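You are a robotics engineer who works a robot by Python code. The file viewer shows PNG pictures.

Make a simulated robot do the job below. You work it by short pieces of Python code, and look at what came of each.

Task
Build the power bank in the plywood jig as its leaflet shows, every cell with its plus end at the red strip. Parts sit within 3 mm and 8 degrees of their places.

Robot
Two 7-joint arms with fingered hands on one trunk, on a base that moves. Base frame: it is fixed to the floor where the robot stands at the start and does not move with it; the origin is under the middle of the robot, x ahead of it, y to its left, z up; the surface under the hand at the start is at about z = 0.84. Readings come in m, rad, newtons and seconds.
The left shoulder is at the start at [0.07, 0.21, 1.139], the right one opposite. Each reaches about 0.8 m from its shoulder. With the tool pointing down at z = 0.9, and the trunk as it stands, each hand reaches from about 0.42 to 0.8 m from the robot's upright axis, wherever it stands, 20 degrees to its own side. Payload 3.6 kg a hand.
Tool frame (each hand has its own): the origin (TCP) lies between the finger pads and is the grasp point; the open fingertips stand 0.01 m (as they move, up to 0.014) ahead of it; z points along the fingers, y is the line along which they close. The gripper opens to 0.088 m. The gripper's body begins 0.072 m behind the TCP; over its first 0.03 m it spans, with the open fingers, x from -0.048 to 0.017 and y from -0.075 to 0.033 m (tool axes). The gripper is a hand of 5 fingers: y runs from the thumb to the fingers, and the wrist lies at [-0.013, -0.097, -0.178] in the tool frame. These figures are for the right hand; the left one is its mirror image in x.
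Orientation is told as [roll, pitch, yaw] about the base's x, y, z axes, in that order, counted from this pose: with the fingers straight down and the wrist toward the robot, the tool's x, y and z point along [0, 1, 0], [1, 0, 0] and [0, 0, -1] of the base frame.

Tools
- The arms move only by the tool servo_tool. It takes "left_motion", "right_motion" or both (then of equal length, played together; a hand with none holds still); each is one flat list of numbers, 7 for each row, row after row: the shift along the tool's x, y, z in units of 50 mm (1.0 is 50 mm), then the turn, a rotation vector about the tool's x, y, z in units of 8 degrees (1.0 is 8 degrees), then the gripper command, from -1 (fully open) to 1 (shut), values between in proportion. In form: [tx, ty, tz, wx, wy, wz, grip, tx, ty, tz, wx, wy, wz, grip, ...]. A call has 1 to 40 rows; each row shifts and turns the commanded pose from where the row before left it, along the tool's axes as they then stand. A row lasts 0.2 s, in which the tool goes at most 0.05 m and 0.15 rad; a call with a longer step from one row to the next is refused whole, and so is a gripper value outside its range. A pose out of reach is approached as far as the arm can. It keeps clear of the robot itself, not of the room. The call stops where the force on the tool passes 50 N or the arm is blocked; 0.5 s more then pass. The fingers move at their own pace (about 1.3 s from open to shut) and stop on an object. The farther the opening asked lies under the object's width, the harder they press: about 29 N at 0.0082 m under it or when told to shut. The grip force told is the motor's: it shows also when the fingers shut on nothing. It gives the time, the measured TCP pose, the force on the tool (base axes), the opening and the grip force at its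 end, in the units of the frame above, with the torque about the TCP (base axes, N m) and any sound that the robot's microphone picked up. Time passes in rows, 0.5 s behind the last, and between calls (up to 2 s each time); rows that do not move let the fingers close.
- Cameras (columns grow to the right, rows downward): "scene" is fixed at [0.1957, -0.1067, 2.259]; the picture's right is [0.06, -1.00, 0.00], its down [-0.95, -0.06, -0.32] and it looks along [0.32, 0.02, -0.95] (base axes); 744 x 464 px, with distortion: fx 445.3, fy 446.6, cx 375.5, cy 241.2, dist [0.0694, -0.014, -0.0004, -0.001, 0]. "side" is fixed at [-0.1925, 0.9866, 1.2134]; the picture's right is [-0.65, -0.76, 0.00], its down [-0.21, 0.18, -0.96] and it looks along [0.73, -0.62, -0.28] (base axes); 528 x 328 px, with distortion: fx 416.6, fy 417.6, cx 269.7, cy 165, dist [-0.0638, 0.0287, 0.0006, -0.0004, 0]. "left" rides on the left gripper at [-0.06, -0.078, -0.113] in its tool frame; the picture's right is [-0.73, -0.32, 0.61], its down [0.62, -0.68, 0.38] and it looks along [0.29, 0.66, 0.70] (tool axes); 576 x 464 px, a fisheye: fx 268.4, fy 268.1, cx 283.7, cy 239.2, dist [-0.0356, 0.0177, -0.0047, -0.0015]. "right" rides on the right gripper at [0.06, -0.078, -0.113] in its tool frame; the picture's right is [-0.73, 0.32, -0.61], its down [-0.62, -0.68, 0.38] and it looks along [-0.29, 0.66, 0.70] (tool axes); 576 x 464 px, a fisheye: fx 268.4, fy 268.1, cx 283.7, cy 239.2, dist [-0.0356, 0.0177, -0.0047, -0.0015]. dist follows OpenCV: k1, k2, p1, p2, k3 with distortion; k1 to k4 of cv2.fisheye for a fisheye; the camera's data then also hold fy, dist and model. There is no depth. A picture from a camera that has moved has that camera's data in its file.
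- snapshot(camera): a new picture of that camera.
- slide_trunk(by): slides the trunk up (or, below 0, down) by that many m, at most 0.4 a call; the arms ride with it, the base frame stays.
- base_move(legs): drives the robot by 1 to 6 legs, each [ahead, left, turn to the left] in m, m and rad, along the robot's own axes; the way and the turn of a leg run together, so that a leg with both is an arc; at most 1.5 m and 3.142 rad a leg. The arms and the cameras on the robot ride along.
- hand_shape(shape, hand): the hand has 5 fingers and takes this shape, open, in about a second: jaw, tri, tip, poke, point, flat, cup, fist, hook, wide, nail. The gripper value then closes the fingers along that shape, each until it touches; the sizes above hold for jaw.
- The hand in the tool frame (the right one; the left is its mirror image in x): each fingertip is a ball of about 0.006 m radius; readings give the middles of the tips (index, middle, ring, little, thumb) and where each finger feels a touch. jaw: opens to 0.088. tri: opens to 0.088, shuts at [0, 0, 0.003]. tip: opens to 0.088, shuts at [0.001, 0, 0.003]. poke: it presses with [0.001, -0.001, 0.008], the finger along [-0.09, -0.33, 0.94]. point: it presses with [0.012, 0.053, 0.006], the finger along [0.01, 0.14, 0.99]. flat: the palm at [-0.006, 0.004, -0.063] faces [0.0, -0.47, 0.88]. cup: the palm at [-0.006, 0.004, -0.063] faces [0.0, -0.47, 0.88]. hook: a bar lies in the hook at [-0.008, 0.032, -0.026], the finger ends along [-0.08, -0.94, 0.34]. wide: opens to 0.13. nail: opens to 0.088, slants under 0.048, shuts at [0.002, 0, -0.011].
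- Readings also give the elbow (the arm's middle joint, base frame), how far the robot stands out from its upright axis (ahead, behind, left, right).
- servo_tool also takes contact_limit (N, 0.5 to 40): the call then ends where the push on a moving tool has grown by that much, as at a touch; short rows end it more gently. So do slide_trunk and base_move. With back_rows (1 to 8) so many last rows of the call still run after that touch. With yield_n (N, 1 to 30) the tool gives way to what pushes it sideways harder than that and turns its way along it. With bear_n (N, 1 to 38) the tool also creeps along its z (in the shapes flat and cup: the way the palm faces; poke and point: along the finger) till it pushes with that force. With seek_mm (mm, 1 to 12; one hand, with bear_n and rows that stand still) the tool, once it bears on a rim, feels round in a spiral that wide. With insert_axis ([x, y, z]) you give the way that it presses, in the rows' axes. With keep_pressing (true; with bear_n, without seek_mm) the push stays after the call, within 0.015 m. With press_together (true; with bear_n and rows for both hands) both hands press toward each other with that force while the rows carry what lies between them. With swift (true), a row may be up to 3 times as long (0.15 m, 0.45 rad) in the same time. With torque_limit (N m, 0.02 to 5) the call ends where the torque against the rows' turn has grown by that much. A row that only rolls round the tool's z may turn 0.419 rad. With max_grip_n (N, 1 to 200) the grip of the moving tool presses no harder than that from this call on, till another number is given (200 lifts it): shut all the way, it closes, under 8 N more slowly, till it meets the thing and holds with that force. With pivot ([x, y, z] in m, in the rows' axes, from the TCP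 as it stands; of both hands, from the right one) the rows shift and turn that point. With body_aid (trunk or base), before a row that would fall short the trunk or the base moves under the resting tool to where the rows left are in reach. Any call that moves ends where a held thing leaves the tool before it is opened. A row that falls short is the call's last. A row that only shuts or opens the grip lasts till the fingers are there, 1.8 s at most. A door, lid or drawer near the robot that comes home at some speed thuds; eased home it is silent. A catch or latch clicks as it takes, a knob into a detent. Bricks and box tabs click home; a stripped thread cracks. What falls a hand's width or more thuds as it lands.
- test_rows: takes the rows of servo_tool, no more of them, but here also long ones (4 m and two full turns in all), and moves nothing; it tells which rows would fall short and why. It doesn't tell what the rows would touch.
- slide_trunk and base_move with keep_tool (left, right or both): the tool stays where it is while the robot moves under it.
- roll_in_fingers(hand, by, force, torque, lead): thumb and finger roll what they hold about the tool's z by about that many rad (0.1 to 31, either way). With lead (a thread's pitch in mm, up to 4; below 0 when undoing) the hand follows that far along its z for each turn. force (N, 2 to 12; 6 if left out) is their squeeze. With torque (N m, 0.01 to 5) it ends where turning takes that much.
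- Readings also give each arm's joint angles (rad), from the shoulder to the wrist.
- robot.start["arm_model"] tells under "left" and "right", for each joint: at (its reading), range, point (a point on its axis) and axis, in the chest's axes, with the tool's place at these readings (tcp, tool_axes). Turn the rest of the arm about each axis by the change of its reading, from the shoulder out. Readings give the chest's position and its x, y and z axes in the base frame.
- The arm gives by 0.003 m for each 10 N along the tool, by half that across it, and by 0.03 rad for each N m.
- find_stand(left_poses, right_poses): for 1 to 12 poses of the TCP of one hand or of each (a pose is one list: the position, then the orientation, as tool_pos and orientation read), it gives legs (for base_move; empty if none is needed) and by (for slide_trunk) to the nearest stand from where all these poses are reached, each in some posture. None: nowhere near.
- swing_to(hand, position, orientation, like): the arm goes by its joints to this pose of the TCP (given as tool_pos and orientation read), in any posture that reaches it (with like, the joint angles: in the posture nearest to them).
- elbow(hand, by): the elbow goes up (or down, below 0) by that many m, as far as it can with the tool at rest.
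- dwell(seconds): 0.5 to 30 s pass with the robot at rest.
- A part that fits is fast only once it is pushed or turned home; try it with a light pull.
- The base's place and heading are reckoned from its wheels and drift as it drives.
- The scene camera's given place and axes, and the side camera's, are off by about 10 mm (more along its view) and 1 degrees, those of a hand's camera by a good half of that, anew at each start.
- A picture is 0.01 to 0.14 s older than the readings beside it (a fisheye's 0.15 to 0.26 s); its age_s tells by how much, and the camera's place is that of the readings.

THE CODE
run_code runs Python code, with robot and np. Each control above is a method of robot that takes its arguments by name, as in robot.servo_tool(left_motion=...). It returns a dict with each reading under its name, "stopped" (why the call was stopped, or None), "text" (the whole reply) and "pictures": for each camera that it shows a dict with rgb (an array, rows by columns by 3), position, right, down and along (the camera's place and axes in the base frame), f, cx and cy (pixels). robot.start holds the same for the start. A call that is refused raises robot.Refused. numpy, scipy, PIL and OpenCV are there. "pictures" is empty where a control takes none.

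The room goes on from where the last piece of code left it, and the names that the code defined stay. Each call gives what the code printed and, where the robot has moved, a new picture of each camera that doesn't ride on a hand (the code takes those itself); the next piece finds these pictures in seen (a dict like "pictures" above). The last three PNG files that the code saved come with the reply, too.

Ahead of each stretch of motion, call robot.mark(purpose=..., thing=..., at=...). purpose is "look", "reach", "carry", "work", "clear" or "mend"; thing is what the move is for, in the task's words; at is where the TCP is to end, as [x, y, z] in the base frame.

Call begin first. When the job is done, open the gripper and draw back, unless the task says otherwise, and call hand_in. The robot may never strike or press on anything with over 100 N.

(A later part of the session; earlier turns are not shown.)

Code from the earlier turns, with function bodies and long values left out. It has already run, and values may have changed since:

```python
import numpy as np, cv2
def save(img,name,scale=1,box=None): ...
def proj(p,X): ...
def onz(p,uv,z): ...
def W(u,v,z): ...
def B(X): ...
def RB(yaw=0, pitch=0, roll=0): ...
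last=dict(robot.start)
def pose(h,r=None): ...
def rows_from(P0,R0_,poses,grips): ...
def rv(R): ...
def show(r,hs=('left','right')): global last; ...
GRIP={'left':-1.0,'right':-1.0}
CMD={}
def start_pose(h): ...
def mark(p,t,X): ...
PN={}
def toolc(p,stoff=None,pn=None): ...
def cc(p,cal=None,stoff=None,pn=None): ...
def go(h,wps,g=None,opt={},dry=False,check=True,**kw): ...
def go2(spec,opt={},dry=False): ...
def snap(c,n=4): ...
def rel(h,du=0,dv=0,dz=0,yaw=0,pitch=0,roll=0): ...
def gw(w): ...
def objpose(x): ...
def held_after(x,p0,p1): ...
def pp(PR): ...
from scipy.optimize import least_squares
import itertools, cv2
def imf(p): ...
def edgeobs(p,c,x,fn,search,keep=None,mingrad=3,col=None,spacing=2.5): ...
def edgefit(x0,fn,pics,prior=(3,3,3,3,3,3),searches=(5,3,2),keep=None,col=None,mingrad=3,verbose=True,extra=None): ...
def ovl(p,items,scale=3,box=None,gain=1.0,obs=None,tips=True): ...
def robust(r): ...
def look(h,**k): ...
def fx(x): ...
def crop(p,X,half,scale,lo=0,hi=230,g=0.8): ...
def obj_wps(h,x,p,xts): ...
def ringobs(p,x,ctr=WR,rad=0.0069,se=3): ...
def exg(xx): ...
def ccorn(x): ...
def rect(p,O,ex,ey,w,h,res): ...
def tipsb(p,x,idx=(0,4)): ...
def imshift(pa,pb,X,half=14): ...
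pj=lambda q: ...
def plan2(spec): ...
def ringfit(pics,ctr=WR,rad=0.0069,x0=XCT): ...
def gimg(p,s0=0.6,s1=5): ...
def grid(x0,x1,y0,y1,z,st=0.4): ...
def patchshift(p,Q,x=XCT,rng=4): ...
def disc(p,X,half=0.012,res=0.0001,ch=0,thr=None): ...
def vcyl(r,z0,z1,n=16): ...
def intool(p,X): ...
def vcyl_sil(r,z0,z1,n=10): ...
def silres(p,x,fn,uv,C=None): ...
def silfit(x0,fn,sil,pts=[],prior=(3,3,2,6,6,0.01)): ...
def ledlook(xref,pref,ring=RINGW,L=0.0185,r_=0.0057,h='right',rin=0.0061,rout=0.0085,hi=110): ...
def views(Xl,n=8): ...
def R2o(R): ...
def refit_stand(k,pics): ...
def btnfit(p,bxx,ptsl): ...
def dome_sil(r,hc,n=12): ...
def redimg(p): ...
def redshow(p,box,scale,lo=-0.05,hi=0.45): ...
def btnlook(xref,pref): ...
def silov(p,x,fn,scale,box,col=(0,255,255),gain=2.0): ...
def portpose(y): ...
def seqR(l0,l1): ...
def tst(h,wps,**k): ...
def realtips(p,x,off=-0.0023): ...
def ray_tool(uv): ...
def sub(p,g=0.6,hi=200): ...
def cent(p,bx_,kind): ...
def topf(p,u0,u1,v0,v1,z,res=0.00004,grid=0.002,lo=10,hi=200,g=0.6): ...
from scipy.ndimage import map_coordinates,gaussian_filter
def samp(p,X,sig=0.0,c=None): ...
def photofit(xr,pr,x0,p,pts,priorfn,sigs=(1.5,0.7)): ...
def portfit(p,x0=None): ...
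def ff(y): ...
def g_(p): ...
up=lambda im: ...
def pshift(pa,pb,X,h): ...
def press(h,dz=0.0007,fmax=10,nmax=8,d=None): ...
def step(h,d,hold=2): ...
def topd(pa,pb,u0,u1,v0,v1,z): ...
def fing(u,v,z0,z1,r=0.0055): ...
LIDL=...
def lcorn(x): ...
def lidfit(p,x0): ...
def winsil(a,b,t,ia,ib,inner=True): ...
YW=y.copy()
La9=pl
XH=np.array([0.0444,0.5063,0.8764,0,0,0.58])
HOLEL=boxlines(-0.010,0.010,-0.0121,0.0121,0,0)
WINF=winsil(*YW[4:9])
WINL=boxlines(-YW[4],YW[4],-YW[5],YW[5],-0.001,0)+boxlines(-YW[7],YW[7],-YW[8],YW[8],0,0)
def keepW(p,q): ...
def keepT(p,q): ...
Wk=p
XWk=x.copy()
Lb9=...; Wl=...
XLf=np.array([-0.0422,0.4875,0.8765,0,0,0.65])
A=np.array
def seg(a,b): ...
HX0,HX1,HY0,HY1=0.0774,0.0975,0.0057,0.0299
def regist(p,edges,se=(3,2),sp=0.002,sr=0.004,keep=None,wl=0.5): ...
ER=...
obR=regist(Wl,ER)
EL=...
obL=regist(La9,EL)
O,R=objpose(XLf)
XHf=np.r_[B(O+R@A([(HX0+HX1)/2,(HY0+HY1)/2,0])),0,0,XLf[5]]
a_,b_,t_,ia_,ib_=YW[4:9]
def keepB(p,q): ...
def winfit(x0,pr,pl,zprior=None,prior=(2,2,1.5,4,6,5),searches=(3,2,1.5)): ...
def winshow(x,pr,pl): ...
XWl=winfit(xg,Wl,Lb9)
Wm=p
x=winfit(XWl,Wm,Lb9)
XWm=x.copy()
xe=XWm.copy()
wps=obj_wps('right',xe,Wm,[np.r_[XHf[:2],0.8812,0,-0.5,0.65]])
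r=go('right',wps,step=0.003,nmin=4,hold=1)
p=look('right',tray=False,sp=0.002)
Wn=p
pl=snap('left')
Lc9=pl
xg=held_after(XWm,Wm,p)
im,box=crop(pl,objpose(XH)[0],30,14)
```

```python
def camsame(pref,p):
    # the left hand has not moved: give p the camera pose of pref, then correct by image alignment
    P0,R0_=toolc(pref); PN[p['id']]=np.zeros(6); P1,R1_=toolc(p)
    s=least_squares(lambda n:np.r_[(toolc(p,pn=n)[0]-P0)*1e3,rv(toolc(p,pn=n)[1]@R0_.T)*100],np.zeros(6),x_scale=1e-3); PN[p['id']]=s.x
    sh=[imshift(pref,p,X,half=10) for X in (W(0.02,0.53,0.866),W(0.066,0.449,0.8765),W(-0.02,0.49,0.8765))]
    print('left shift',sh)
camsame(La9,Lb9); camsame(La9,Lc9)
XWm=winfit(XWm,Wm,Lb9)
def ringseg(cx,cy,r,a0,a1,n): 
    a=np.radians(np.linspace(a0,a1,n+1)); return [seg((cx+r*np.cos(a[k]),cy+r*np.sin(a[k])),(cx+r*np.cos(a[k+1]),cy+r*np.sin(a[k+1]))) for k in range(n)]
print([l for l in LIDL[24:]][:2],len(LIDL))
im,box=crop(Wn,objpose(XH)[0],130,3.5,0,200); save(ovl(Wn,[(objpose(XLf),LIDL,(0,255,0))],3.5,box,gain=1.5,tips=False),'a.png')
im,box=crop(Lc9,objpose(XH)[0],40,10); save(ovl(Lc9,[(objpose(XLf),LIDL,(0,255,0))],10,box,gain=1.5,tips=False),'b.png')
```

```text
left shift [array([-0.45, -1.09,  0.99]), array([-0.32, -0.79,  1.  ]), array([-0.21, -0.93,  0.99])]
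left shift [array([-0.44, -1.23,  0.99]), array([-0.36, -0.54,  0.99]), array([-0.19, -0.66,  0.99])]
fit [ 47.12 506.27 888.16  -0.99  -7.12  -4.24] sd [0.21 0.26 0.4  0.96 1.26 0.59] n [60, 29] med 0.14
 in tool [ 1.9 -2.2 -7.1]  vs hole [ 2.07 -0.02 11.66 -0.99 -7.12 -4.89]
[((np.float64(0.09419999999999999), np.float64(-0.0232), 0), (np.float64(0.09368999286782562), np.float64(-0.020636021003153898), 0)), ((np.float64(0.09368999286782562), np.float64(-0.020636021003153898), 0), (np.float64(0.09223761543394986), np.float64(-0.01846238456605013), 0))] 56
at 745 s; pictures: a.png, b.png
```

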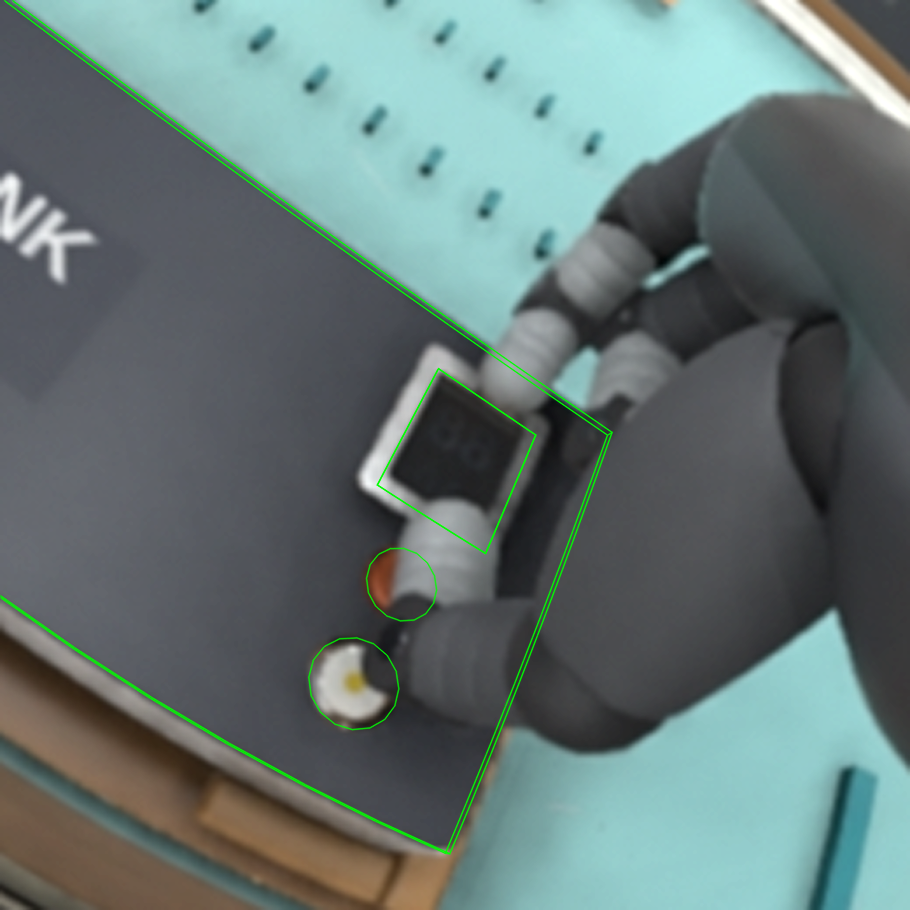

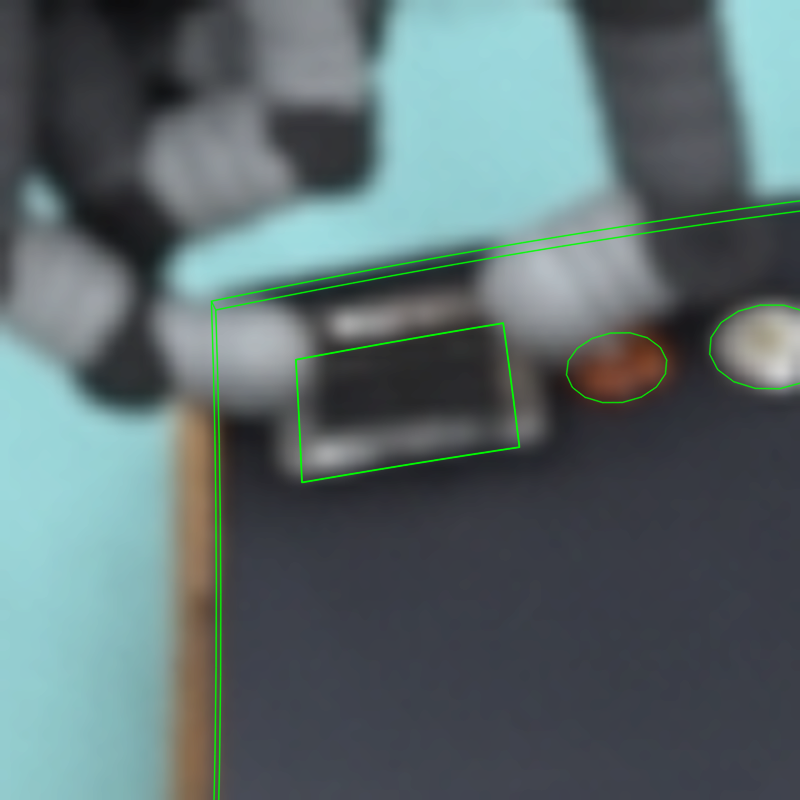

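```python
def lkshift(pa,pb,X,half=9):
    c=np.ravel(proj(cc(pa),X)); c2=np.ravel(proj(cc(pb),X))
    a=cv2.GaussianBlur(imf(pa).mean(2).astype(np.float32),(0,0),0.7); b=cv2.GaussianBlur(imf(pb).mean(2).astype(np.float32),(0,0),0.7)
    g=np.mgrid[-half:half+1,-half:half+1].reshape(2,-1).astype(float)
    ra=map_coordinates(a,[c[1]+g[0],c[0]+g[1]],order=3); ra=(ra-ra.mean())/ra.std()
    def f(d):
        s=map_coordinates(b,[c2[1]+d[1]+g[0],c2[0]+d[0]+g[1]],order=3); return (s-s.mean())/s.std()-ra
    s=least_squares(f,np.zeros(2),diff_step=None,jac=lambda d:np.stack([(f(d+e)-f(d-e))/0.2 for e in np.eye(2)*0.1],1))
    return c2+s.x,float(np.sqrt(np.mean(s.fun**2)))
Ol,Rl_=objpose(XLf); LP=lambda x,y,z=0:Ol+Rl_@np.array([x,y,z])
LPTS=[LP(0.1108,-0.0397),LP(-0.1108,-0.0397),LP(-0.1108,0.0397),LP(0.01,0.008),LP(0.005,-0.012),LP(-0.03,0.008),LP(-0.03,-0.012),LP(-0.068,0.008),LP(-0.065,-0.012),LP(0.075,0.048,-0.012),LP(0.075,-0.047,-0.012)]
def lalign(pref,p):
    P0,R0_=toolc(pref); PN[p['id']]=np.zeros(6)
    s=least_squares(lambda n:np.r_[(toolc(p,pn=n)[0]-P0)*1e3,rv(toolc(p,pn=n)[1]@R0_.T)*100],np.zeros(6),x_scale=1e-3); n0=s.x; PN[p['id']]=n0
    M=[lkshift(pref,p,X) for X in LPTS]; ok=[k for k,m in enumerate(M) if m[1]<0.25]
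    X=np.array([LPTS[k] for k in ok]);UV=np.array([M[k][0] for k in ok]); scv=np.array([1e-3]*3+[1e-3]*3)
    s=least_squares(lambda y:np.r_[robust((proj(cc(p,pn=n0+y*scv),X)-UV).ravel()/0.08),y],np.zeros(6))
    PN[p['id']]=n0+s.x*scv; print('lalign',p['id'],len(ok),np.round(B(s.x[:3]),2),np.round(s.x[3:],2),'res',np.round(np.abs(proj(cc(p),X)-UV).max(),2))
lalign(La9,Lb9); lalign(La9,Lc9)
XWm=winfit(XWm,Wm,Lb9)
# LED dot as a local anchor for the right camera
def leddot(p):
    c=np.ravel(proj(cc(p),LP(0.0875,-0.0232))); im=imf(p); ci=np.round(c).astype(int)
    w=im[ci[1]-5:ci[1]+6,ci[0]-5:ci[0]+6]; y=(w[...,0]+w[...,1])/2-w[...,2]; y=y/(w[...,0]+w[...,1]+1); y=np.clip(y-0.45*y.max(),0,None)
    g=np.mgrid[-5:6,-5:6]; return ci+np.array([(g[1]*y).sum(),(g[0]*y).sum()])/y.sum()
XLED=onz(cc(Wl),leddot(Wl),0.8762); print(np.round(B(XLED)*1000,2),leddot(Wn),np.ravel(proj(cc(Wn),XLED)))
def ralign(p,useled=True):
    pn=PN[p['id']].copy(); scv=np.array([0.002]*3+[0.004]*3)
    ro=p.get('robs') or []; X=np.array([o[0]['X'] for o in ro]); UV=np.array([o[1] for o in ro])
    ed=[seg((-0.06,0.0397),(0.07,0.0397))]
    for s_ in (3,2):
        ob=edgeobs(p,cc(p,pn=pn),XLf,lambda c:ed,s_,None,2,None)
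        q=Ol+np.array([o[0] for o in ob])@Rl_.T;uv=np.array([o[1] for o in ob]);nn=np.array([o[2] for o in ob])
        ld=leddot(p) if useled else None
        def f(y):
            c=cc(p,pn=y*scv); e=list(robust(np.sum((proj(c,q)-uv)*nn,1)/0.3)*0.35)+list(robust((proj(c,X)-UV).ravel()/0.35)*0.5)
            if useled: e+=list((np.ravel(proj(c,XLED))-ld)/0.1)
            return np.array(e+list(y))
        s=least_squares(f,pn/scv); pn=s.x*scv
    print('ralign',np.round(B(pn[:3]-PN[p['id']][:3])*1000,1),*pp(toolc(p,pn=pn))); PN[p['id']]=pn
ralign(Wn)
xg=held_after(XWm,Wm,Wn); print(fx(xg))
XWn=winfit(xg,Wn,Lc9); winshow(XWn,Wn,Lc9)
```

```text
lalign 503 11 [-0.35 -0.06 -1.04] [-0.28  0.72  0.29] res 0.22
lalign 506 11 [-0.24 -0.07 -0.8 ] [-0.49  0.22  0.01] res 0.27
fit [ 47.56 506.87 887.18  -0.56  -8.66  -4.2 ] sd [0.2  0.25 0.39 0.98 1.35 0.6 ] n [61, 29] med 0.18
 in tool [ 1.5 -1.6 -6.1]  vs hole [ 2.52  0.58 10.68 -0.56 -8.66 -4.85]
[ 45.48 465.27 876.2 ] [241.23014367 356.38492467] [240.41725676 356.82283793]
ralign [-0.4 -0.6  0.6] [ 43.1 505.6 875.2] [ 1.9  -0.95  9.12]
[ 42.6 503.9 881.5  -0.1   0.5   0.4]
fit [ 42.76 504.32 880.94   1.13   1.36   0.7 ] sd [0.11 0.22 0.33 1.03 1.25 0.61] n [58, 29] med 0.15
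 in tool [ 1.3 -1.2 -5.6]  vs hole [-2.28 -1.97  4.44  1.13  1.36  0.05]
at 745 s; pictures: a.png, b.png
```

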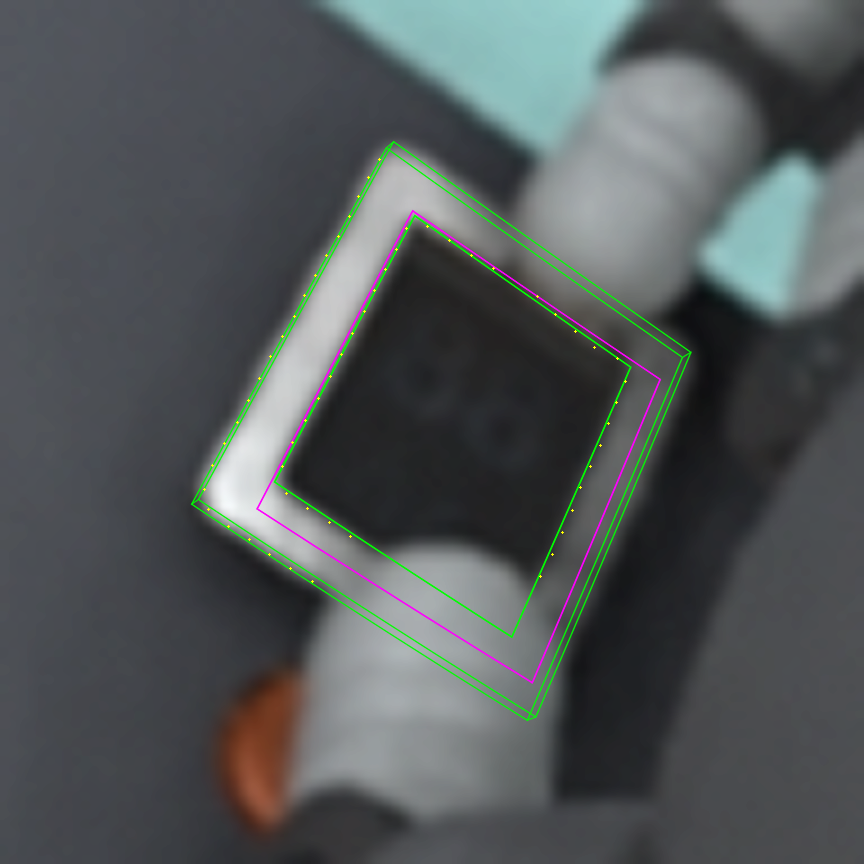

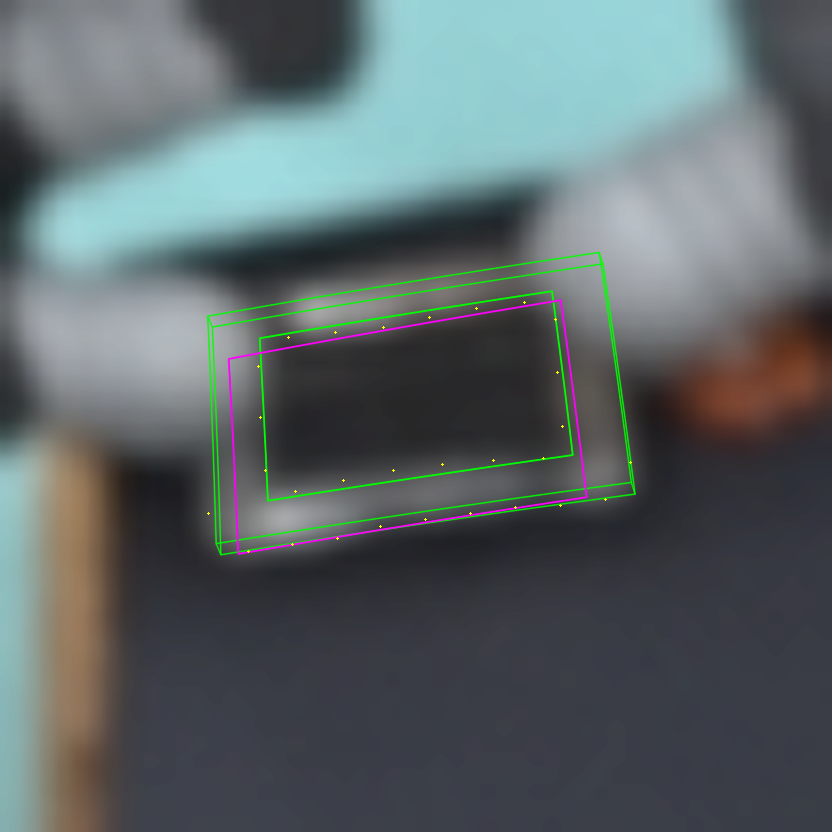

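```python
CMD['right']=pose('right')
r=go('right',[rel('right',0.0022,0.0019,-0.0004)],step=0.0015,hold=1)
def meas(xprev,pprev):
    p=look('right',tray=False,sp=0.002,verbose=False); ralign(p)
    pl=snap('left'); lalign(La9,pl)
    xg=held_after(xprev,pprev,p)
    x=winfit(xg,p,pl); winshow(x,p,pl); return x,p,pl
XWo,Wo,Ld9=meas(XWn,Wn)
```

```text
right uvz [ 45.9 508.3 874.2] rpy [ 9.2 -1.1  1.7] F [ 0.3 -0.9 -0.9] w 0.0184 gf 3.1 q [1.838, 0.054, -2.101, 2.093, 0.838, -1.23, 2.323]
{'time_s': 745.3, "right joints allow a turn about the tool's z of": [1.396, -4.014], 'stops so far': '1, the hardest at 60 N'} {'right_touch': [[-0.0001, 0.0123, -0.0056], None, None, None, [0.0008, -0.0151, -0.0044]]}
  err mm [-1.2 -0.4  1.3] deg [0.11 0.06 0.  ]
ralign [-0.2 -0.4  0.4] [ 44.4 507.9 875.3] [ 1.91 -0.99  9.12]
lalign 508 11 [-0.18 -0.03 -0.81] [-0.26  0.83  0.05] res 0.19
fit [ 44.11 506.54 881.03   1.14   2.08   0.64] sd [0.11 0.22 0.32 1.02 1.22 0.62] n [58, 29] med 0.17
 in tool [ 1.3 -1.3 -5.6]  vs hole [-0.93  0.25  4.53  1.14  2.08 -0.01]
at 745 s; pictures: scene, side, a.png, b.png
```

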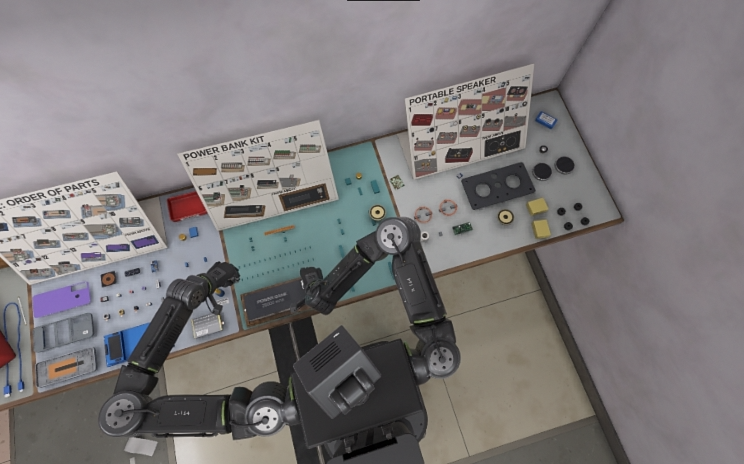

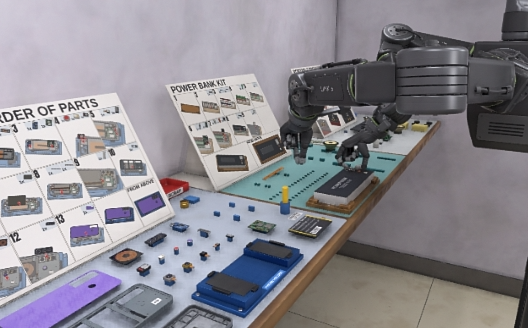

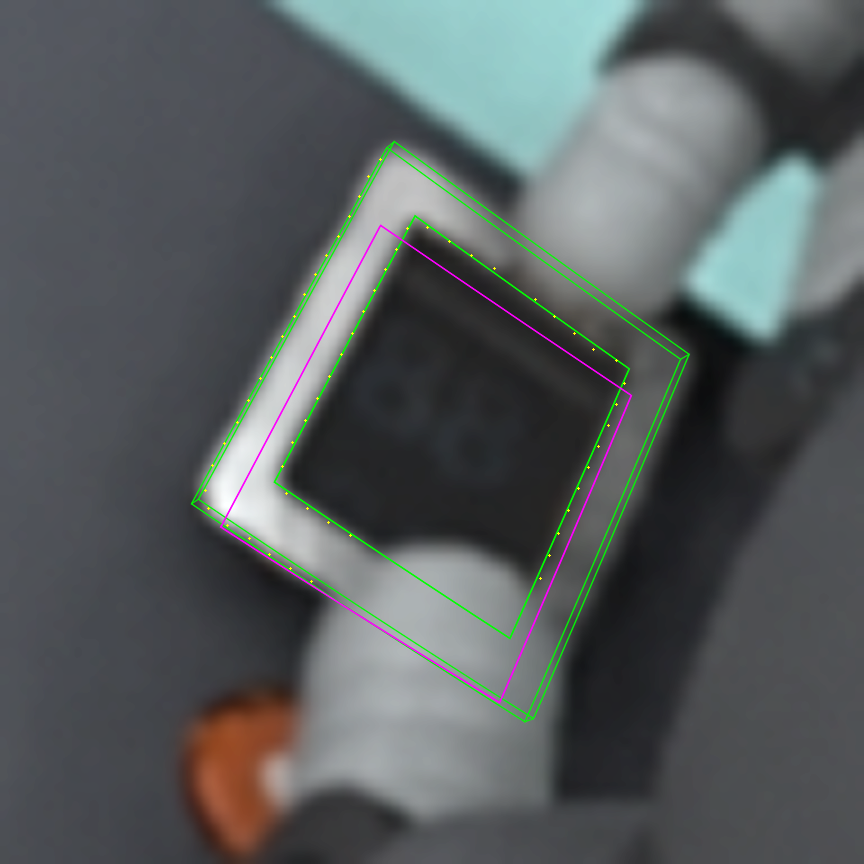

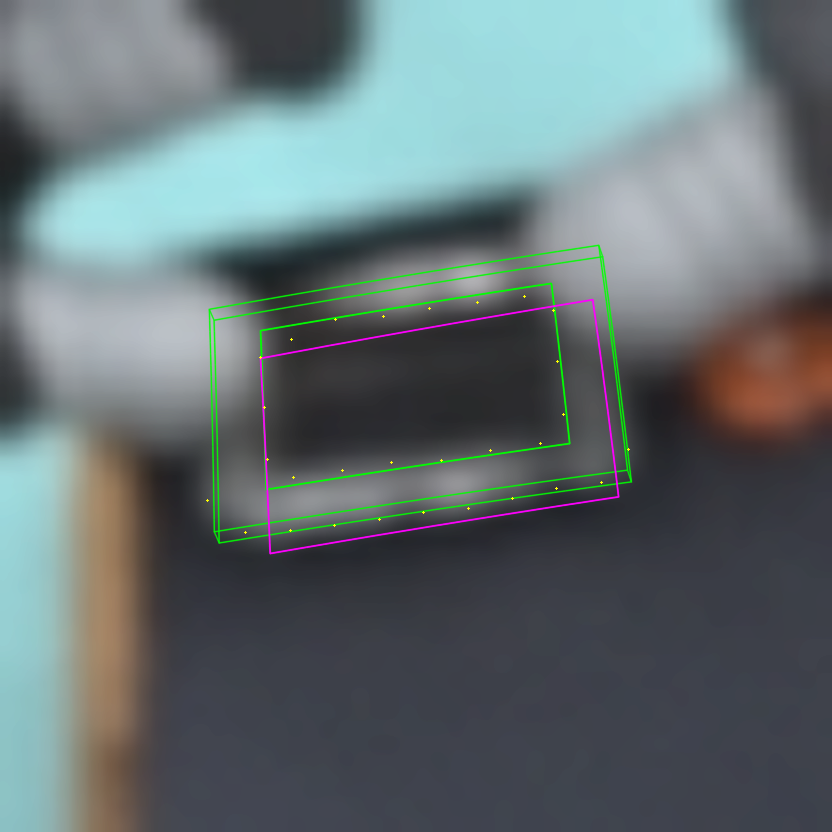

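```python
CMD['right']=pose('right')
r=go('right',[rel('right',0.0009,-0.0002,-0.0008),rel('right',0.0009,-0.0002,-0.0022)],step=0.001,blend=0.0003,hold=2,opt=dict(contact_limit=2.5))
XWp,Wp,Le9=meas(XWo,Wo)
```

```text
right uvz [ 48.3 507.4 872.7] rpy [ 9.2 -1.   1.7] F [-0.2  0.1  2. ] w 0.0184 gf 3.2 q [1.833, 0.058, -2.105, 2.094, 0.831, -1.229, 2.325]
{'time_s': 746.6, "right joints allow a turn about the tool's z of": [1.396, -4.189], 'stops so far': '1, the hardest at 60 N'} {'left_mean force': [0.41, 0.02, -0.18], 'right_mean force': [-0.13, 0.23, 1.29], 'right_touch': [[0.0002, 0.0121, -0.0048], None, None, None, [0.0016, -0.0157, -0.0059]]}
  err mm [ 1.5 -0.8  0.7] deg [-0.06 -0.    0.06]
ralign [-0.2 -0.3  0.3] [ 46.6 508.6 873.2] [ 1.92 -1.    9.13]
lalign 510 11 [-0.29 -0.17 -0.76] [-0.64  0.3   0.05] res 0.36
fit [ 46.21 507.25 879.23  -0.29   0.82   0.11] sd [0.12 0.22 0.33 1.   1.29 0.61] n [58, 29] med 0.18
 in tool [ 1.4 -1.2 -5.9]  vs hole [ 1.17  0.96  2.73 -0.29  0.82 -0.54]
at 747 s; pictures: scene, side, a.png, b.png
```

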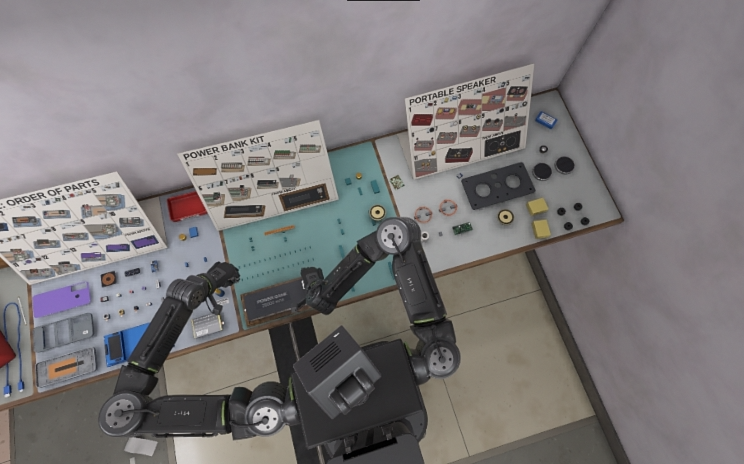

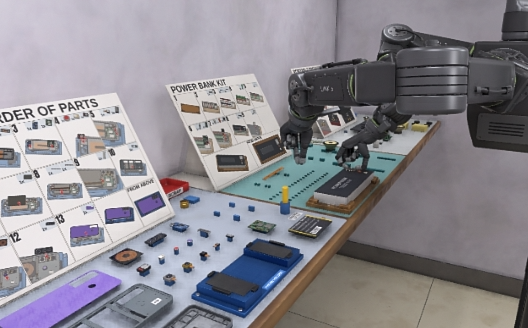

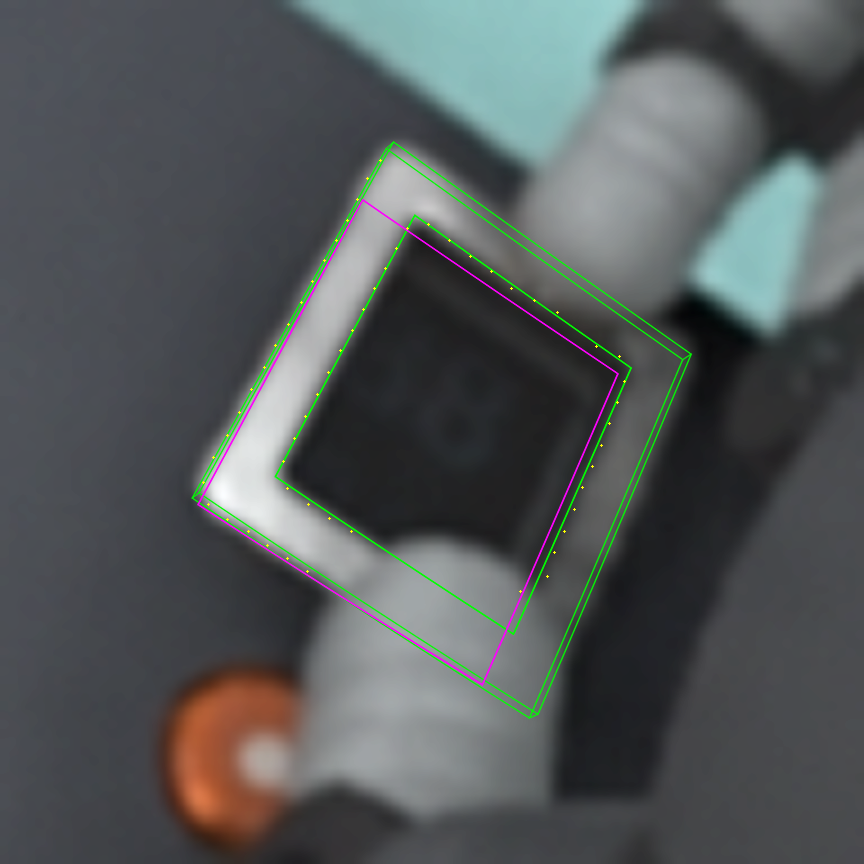

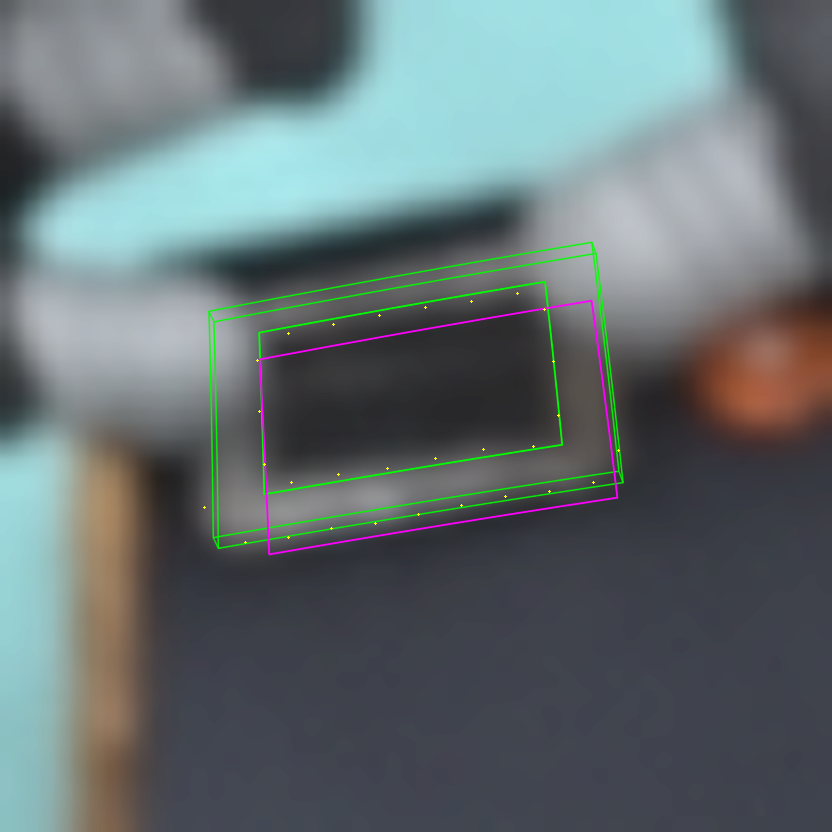

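```python
CMD['right']=pose('right')
r=go('right',[rel('right',-0.0014,-0.0010,0.0001)],step=0.0008,hold=2)
XWq,Wq,Lf9=meas(XWp,Wp)
```

```text
right uvz [ 46.7 506.  871. ] rpy [ 9.2 -1.   1.7] F [-1.1 -0.3  0.8] w 0.0183 gf 2.8 q [1.831, 0.052, -2.105, 2.093, 0.831, -1.232, 2.328]
{'time_s': 747.9, "right joints allow a turn about the tool's z of": [1.396, -4.189], 'stops so far': '1, the hardest at 60 N'} {'left_mean force': [0.04, 0.36, -0.31], 'right_mean force': [-0.01, 0.09, 0.44], 'right_touch': [[-0.0001, 0.013, -0.0048], None, None, None, [0.0007, -0.0157, -0.0049]]}
  err mm [-0.3 -0.4 -1.8] deg [0. 0. 0.]
ralign [-0.2 -0.3  0.3] [ 45.2 507.5 872.5] [ 1.93 -0.96  9.11]
lalign 512 11 [-0.28 -0.07 -0.71] [-0.02  0.17 -0.25] res 0.34
fit [ 44.8  506.3  878.51  -0.18   1.84   0.34] sd [0.11 0.22 0.32 1.02 1.2  0.61] n [59, 29] med 0.16
 in tool [ 1.4 -1.1 -5.9]  vs hole [-0.25  0.01  2.01 -0.18  1.84 -0.31]
at 748 s; pictures: scene, side, a.png, b.png
```

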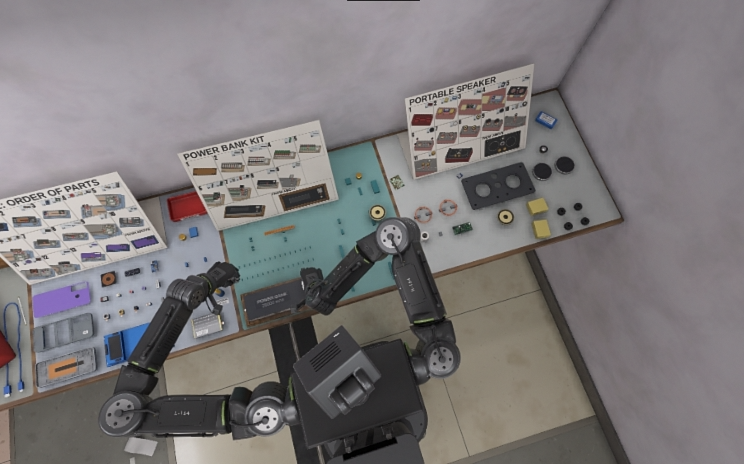

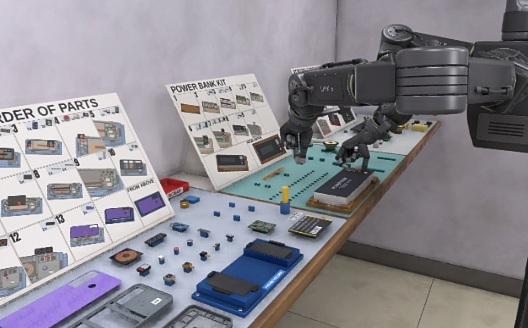

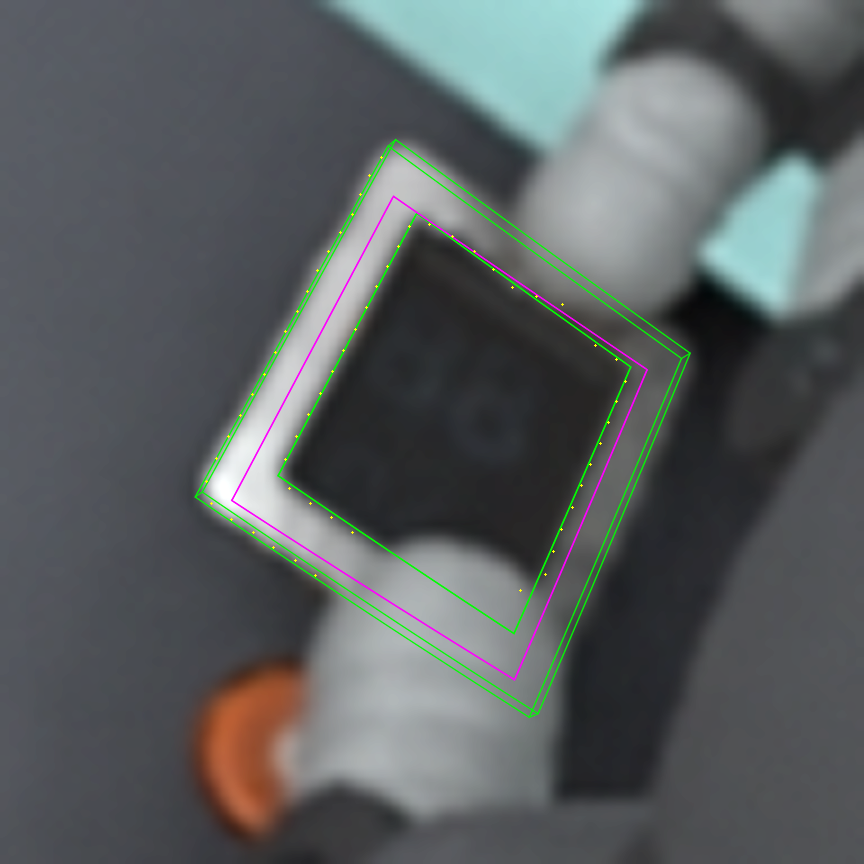

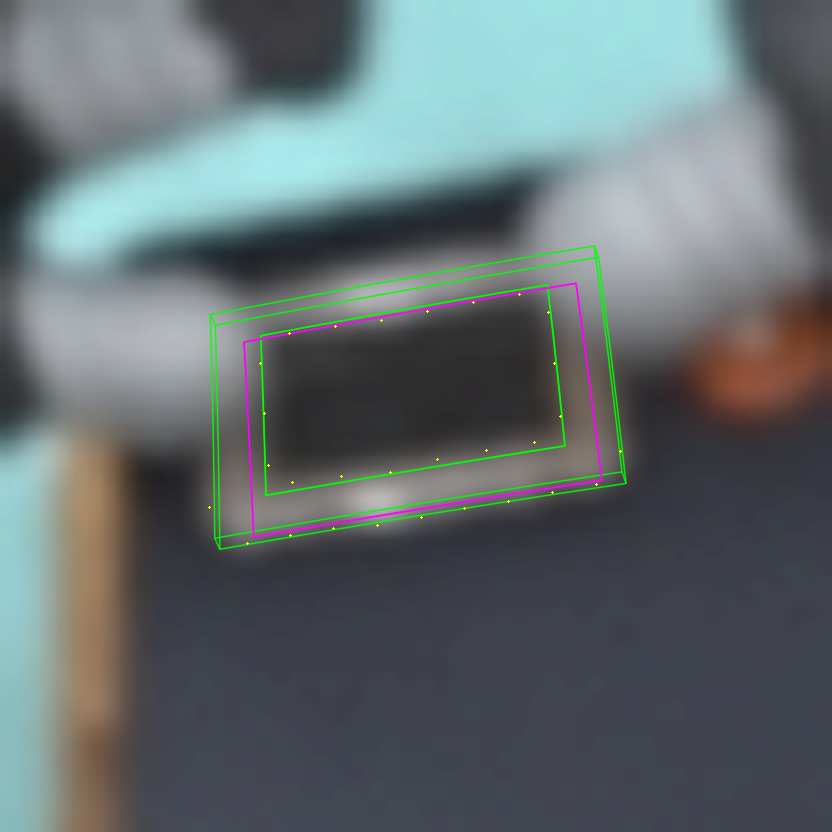

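```python
CMD['right']=pose('right')
mark('clear','window',CMD['right'][0]+W(0,0,0.007))
P0,Rs=start_pose('right')
poses=[(P0,Rs)]*2+[(P0+np.array([0,0,z]),Rs) for z in (0.001,0.004,0.007,0.007)]
rows=rows_from(P0,Rs,poses,[gw(0.029)]*len(poses))
r=robot.servo_tool(right_motion=rows);GRIP['right']=gw(0.029);show(r,('right',));CMD['right']=pose('right')
print(r['right_fingertips'],r.get('right_touch'))
p=look('right',tray=False,sp=0.002,verbose=False); ralign(p); Wr=p
pl=snap('left'); lalign(La9,pl); Lg9=pl
XWr=winfit(XHf+np.array([0,0,0.0012,0,0,0]),p,pl); winshow(XWr,p,pl)
```

```text
right uvz [ 46.3 506.7 880.2] rpy [ 9.1 -1.2  1.6] F [ 0.2 -0.2 -0.1] w 0.0303 gf 0.1 q [1.845, 0.059, -2.087, 2.101, 0.852, -1.237, 2.318]
{'time_s': 750.1, "right joints allow a turn about the tool's z of": [1.396, -4.014], 'stops so far': '1, the hardest at 60 N'} {}
[[0.0018, 0.0203, -0.0105], [-0.0075, -0.0026, -0.04], [-0.0213, -0.0061, -0.0483], [-0.0312, -0.0061, -0.0538], [0.001, -0.0206, -0.0121]] None
ralign [-0.3 -0.3  0.1] [ 44.8 507.2 879.8] [ 1.94 -1.02  9.13]
lalign 514 11 [-0.23 -0.12 -0.82] [-0.42  0.52  0.43] res 0.54
fit [ 44.68 506.79 877.43  -0.43   2.32   0.55] sd [0.12 0.21 0.32 1.02 1.19 0.63] n [56, 29] med 0.11
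 in tool [-0.3 -0.5  2.3]  vs hole [-0.36  0.5   0.93 -0.43  2.32 -0.1 ]
at 750 s; pictures: scene, side, a.png, b.png
```

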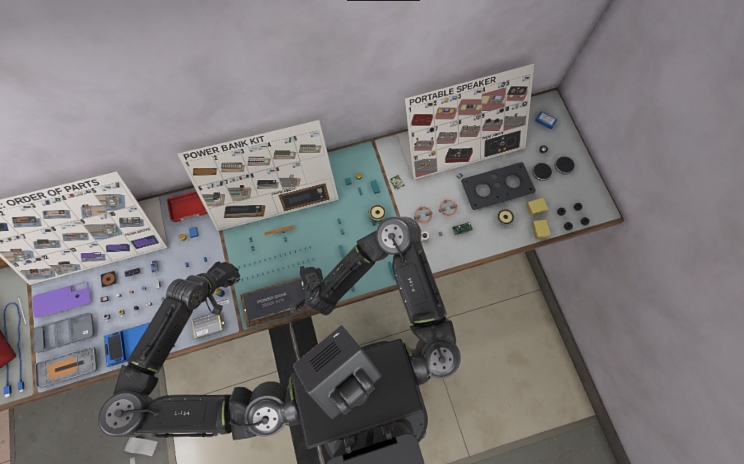

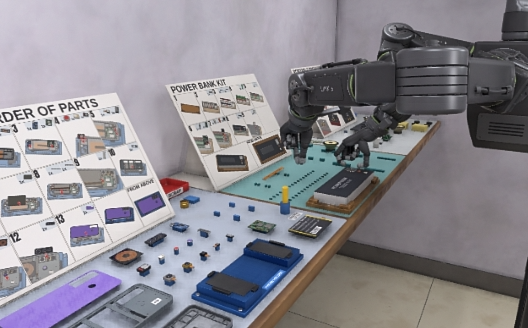

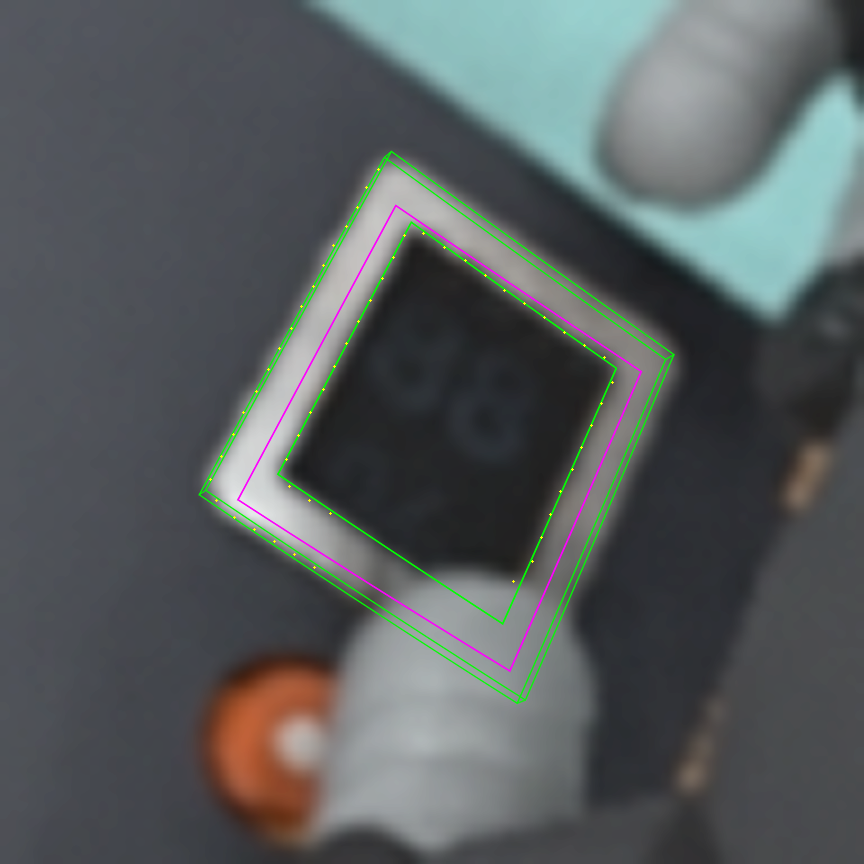

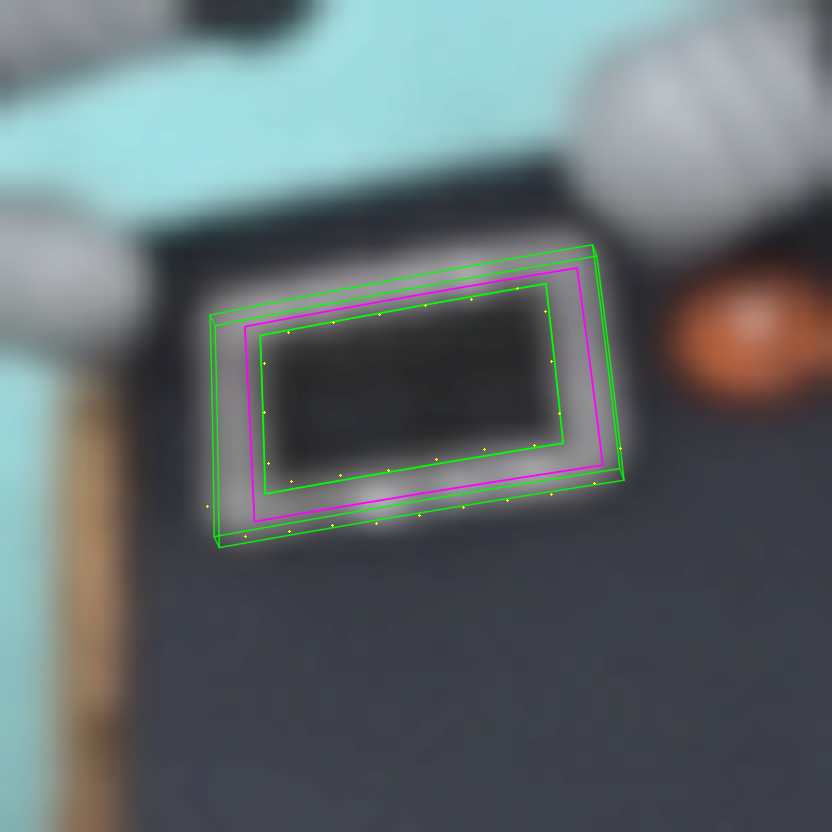

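```python
CMD['right']=pose('right')
Pm,Rm=CMD['right']
mark('work','window',Pm+W(-0.0005,0,-0.0085))
r=go('right',[(Pm+W(-0.0006,0,-0.005),RB(1,0,0))],g=gw(0.006),gspan=(0,0.6),step=0.002,nmin=4,opt=dict(max_grip_n=5))
r=go('right',[rel('right',0,0,-0.0045)],step=0.0012,opt=dict(contact_limit=2))
print(r.get('heard'),r.get('right_touch'))
CMD['right']=pose('right')
if not r.get('heard'):
    r=press('right',dz=0.0006,fmax=8,nmax=6)
p=look('right',tray=False,sp=0.002); Ws=p
im,box=crop(p,objpose(XHf)[0],75,6,0,170); save(im,'a.png')
```

```text
right uvz [ 44.5 508.1 873.6] rpy [-0.4  0.1  1.4] F [ 1.  -0.1 -0.2] w 0.0077 gf 0.0 q [1.845, -0.023, -2.049, 2.009, 1.012, -1.333, 2.164]
{'time_s': 751.8, "right joints allow a turn about the tool's z of": [0.873, -3.142], 'stops so far': '1, the hardest at 60 N'} {}
  err mm [-1.2  1.4 -1.6] deg [-0.05 -0.4   0.43]
STOPPED stopped in row 5 (right hand): the force on the tool changed by as much as was asked; the commanded pose now lies on the row's line, as far along as the tool got
right uvz [ 45.  508.2 871.1] rpy [-0.3  0.   1.5] F [-1.1  0.5  1.6] w 0.0054 gf 0.1 q [1.84, -0.021, -2.051, 2.009, 1.007, -1.333, 2.166]
{'time_s': 753.2, "right joints allow a turn about the tool's z of": [0.873, -3.142], 'heard': 'snap', 'stops so far': '1, the hardest at 60 N', 'stopped in row 5 (right hand)': "the force on the tool changed by as much as was asked; the commanded pose now lies on the row's line, as far along as the tool got"} {'right_touch': [[0.005, 0.0104, -0.0044], None, None, None, None]}
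  err mm [-0.7  1.5  0.4] deg [ 0.01 -0.34  0.49]
snap [[0.005, 0.0104, -0.0044], None, None, None, None]
right 515 pts 80 ridge 0 med None corr [ 0.9 -0.8 -0.1] [-0.03  0.15  0.05] sd [0.5 0.6 0.6] tool [ 44.2 507.6 873.5] [ 1.68  0.11 -0.28]
at 753 s; pictures: scene, side, a.png
```

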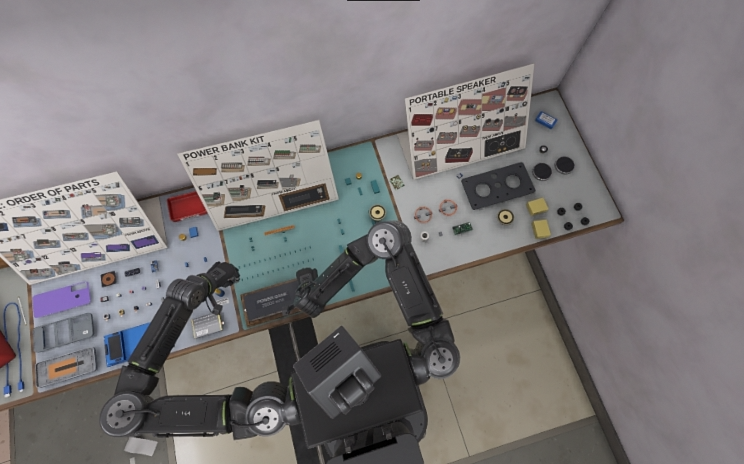

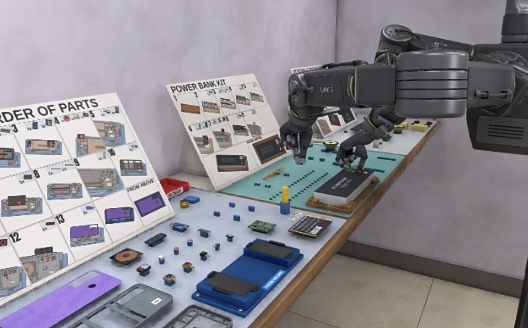

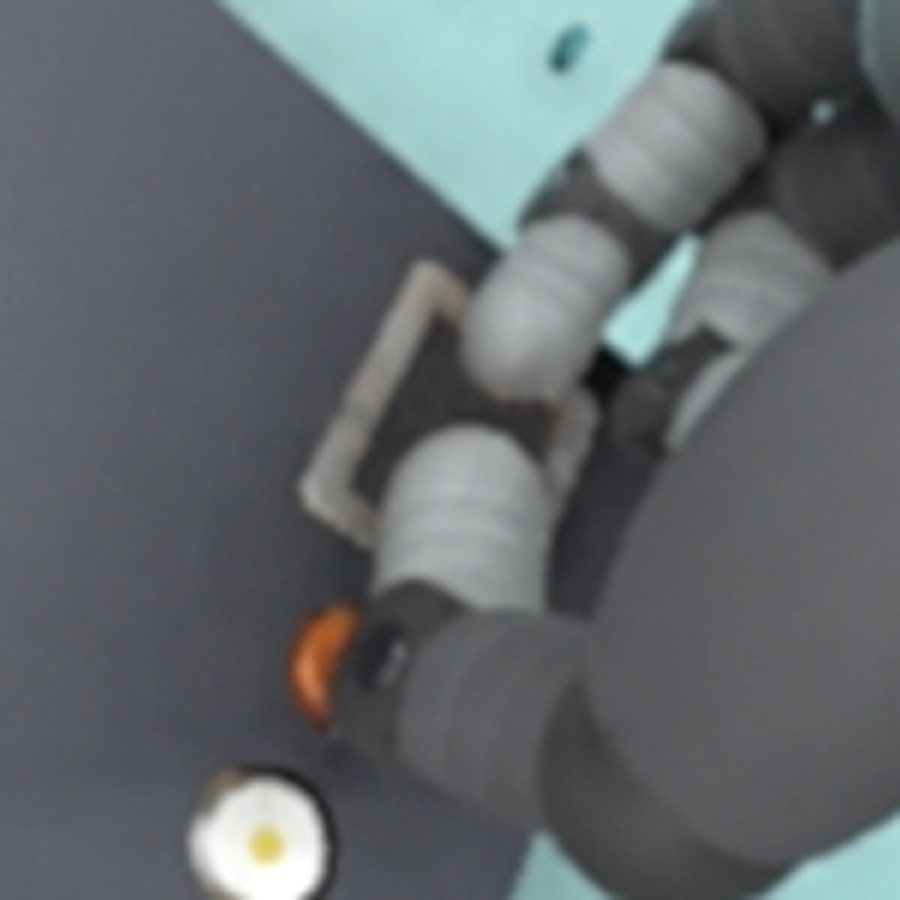

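```python
CMD['right']=pose('right'); CMD['left']=pose('left')
mark('clear','power bank',W(0.135,0.52,0.975))
r=go2({'right':dict(wps=[rel('right',0,0,0.025),(W(0.135,0.52,0.975),RB(0))],g=-1,gspan=(0.3,1.0),step=0.025,blend=0.02,hold=1),
       'left':dict(wps=[rel('left',-0.02,0.0,0.04)],g=-1,step=0.008,hold=1)})
print(r.get('heard'),r['stopped'],r['right_width'],r['left_width'])
Fr=look('right',tray=False,sp=0.002); Fl=look('left',tray=False,sp=0.002)
save(Fr['rgb'],'a.png',2.2); save(Fl['rgb'],'b.png',2.2)
a=topf(Fr,-0.18,0.10,0.43,0.545,0.8765,res=0.00022,grid=0,lo=0,hi=220,g=0.7); b=topf(Fl,-0.18,0.10,0.43,0.545,0.8765,res=0.00022,grid=0,lo=0,hi=220,g=0.7)
save(np.vstack([a,b]),'c.png')
```

```text
right uvz [136.2 518.7 975.7] rpy [ 0.  -0.1 -0. ] F [0.7 1.1 0.6] w 0.0766 gf 0.0 q [2.215, 0.286, -2.091, 2.258, 1.216, -1.178, 2.046]
left uvz [-174.1  563.2  986.4] rpy [  0.1   0.2 -47.7] F [-0.2 -0.   0.2] w 0.0803 gf 0.0 q [2.059, 1.426, -2.016, 2.004, 1.843, -0.962, -0.332]
{'time_s': 755.5, "left joints allow a turn about the tool's z of": [1.222, -1.745], "right joints allow a turn about the tool's z of": [1.571, -1.047], 'stops so far': '1, the hardest at 60 N'} {}
   right err mm [ 1.2 -1.3  0.7] deg [ 0.11 -0.   -0.  ]
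   left err mm [1.5 1.1 2.1] deg [0. 0. 0.]
None None 0.0766 0.0803
right 516 pts 85 ridge 0 med None corr [ 0.3 -1.3  0.9] [-0.07  0.12 -0.03] sd [0.3 0.3 0.7] tool [135.  520.1 977.2] [ 0.17 -0.   -0.01]
left 517 pts 96 ridge 0 med None corr [-0.4 -0.9 -0.4] [ 0.15 -0.    0.03] sd [0.2 0.2 0.3] tool [-176.   561.8  986. ] [-47.56   0.3    0.1 ]
at 758 s; pictures: scene, side, a.png, b.png, c.png
```

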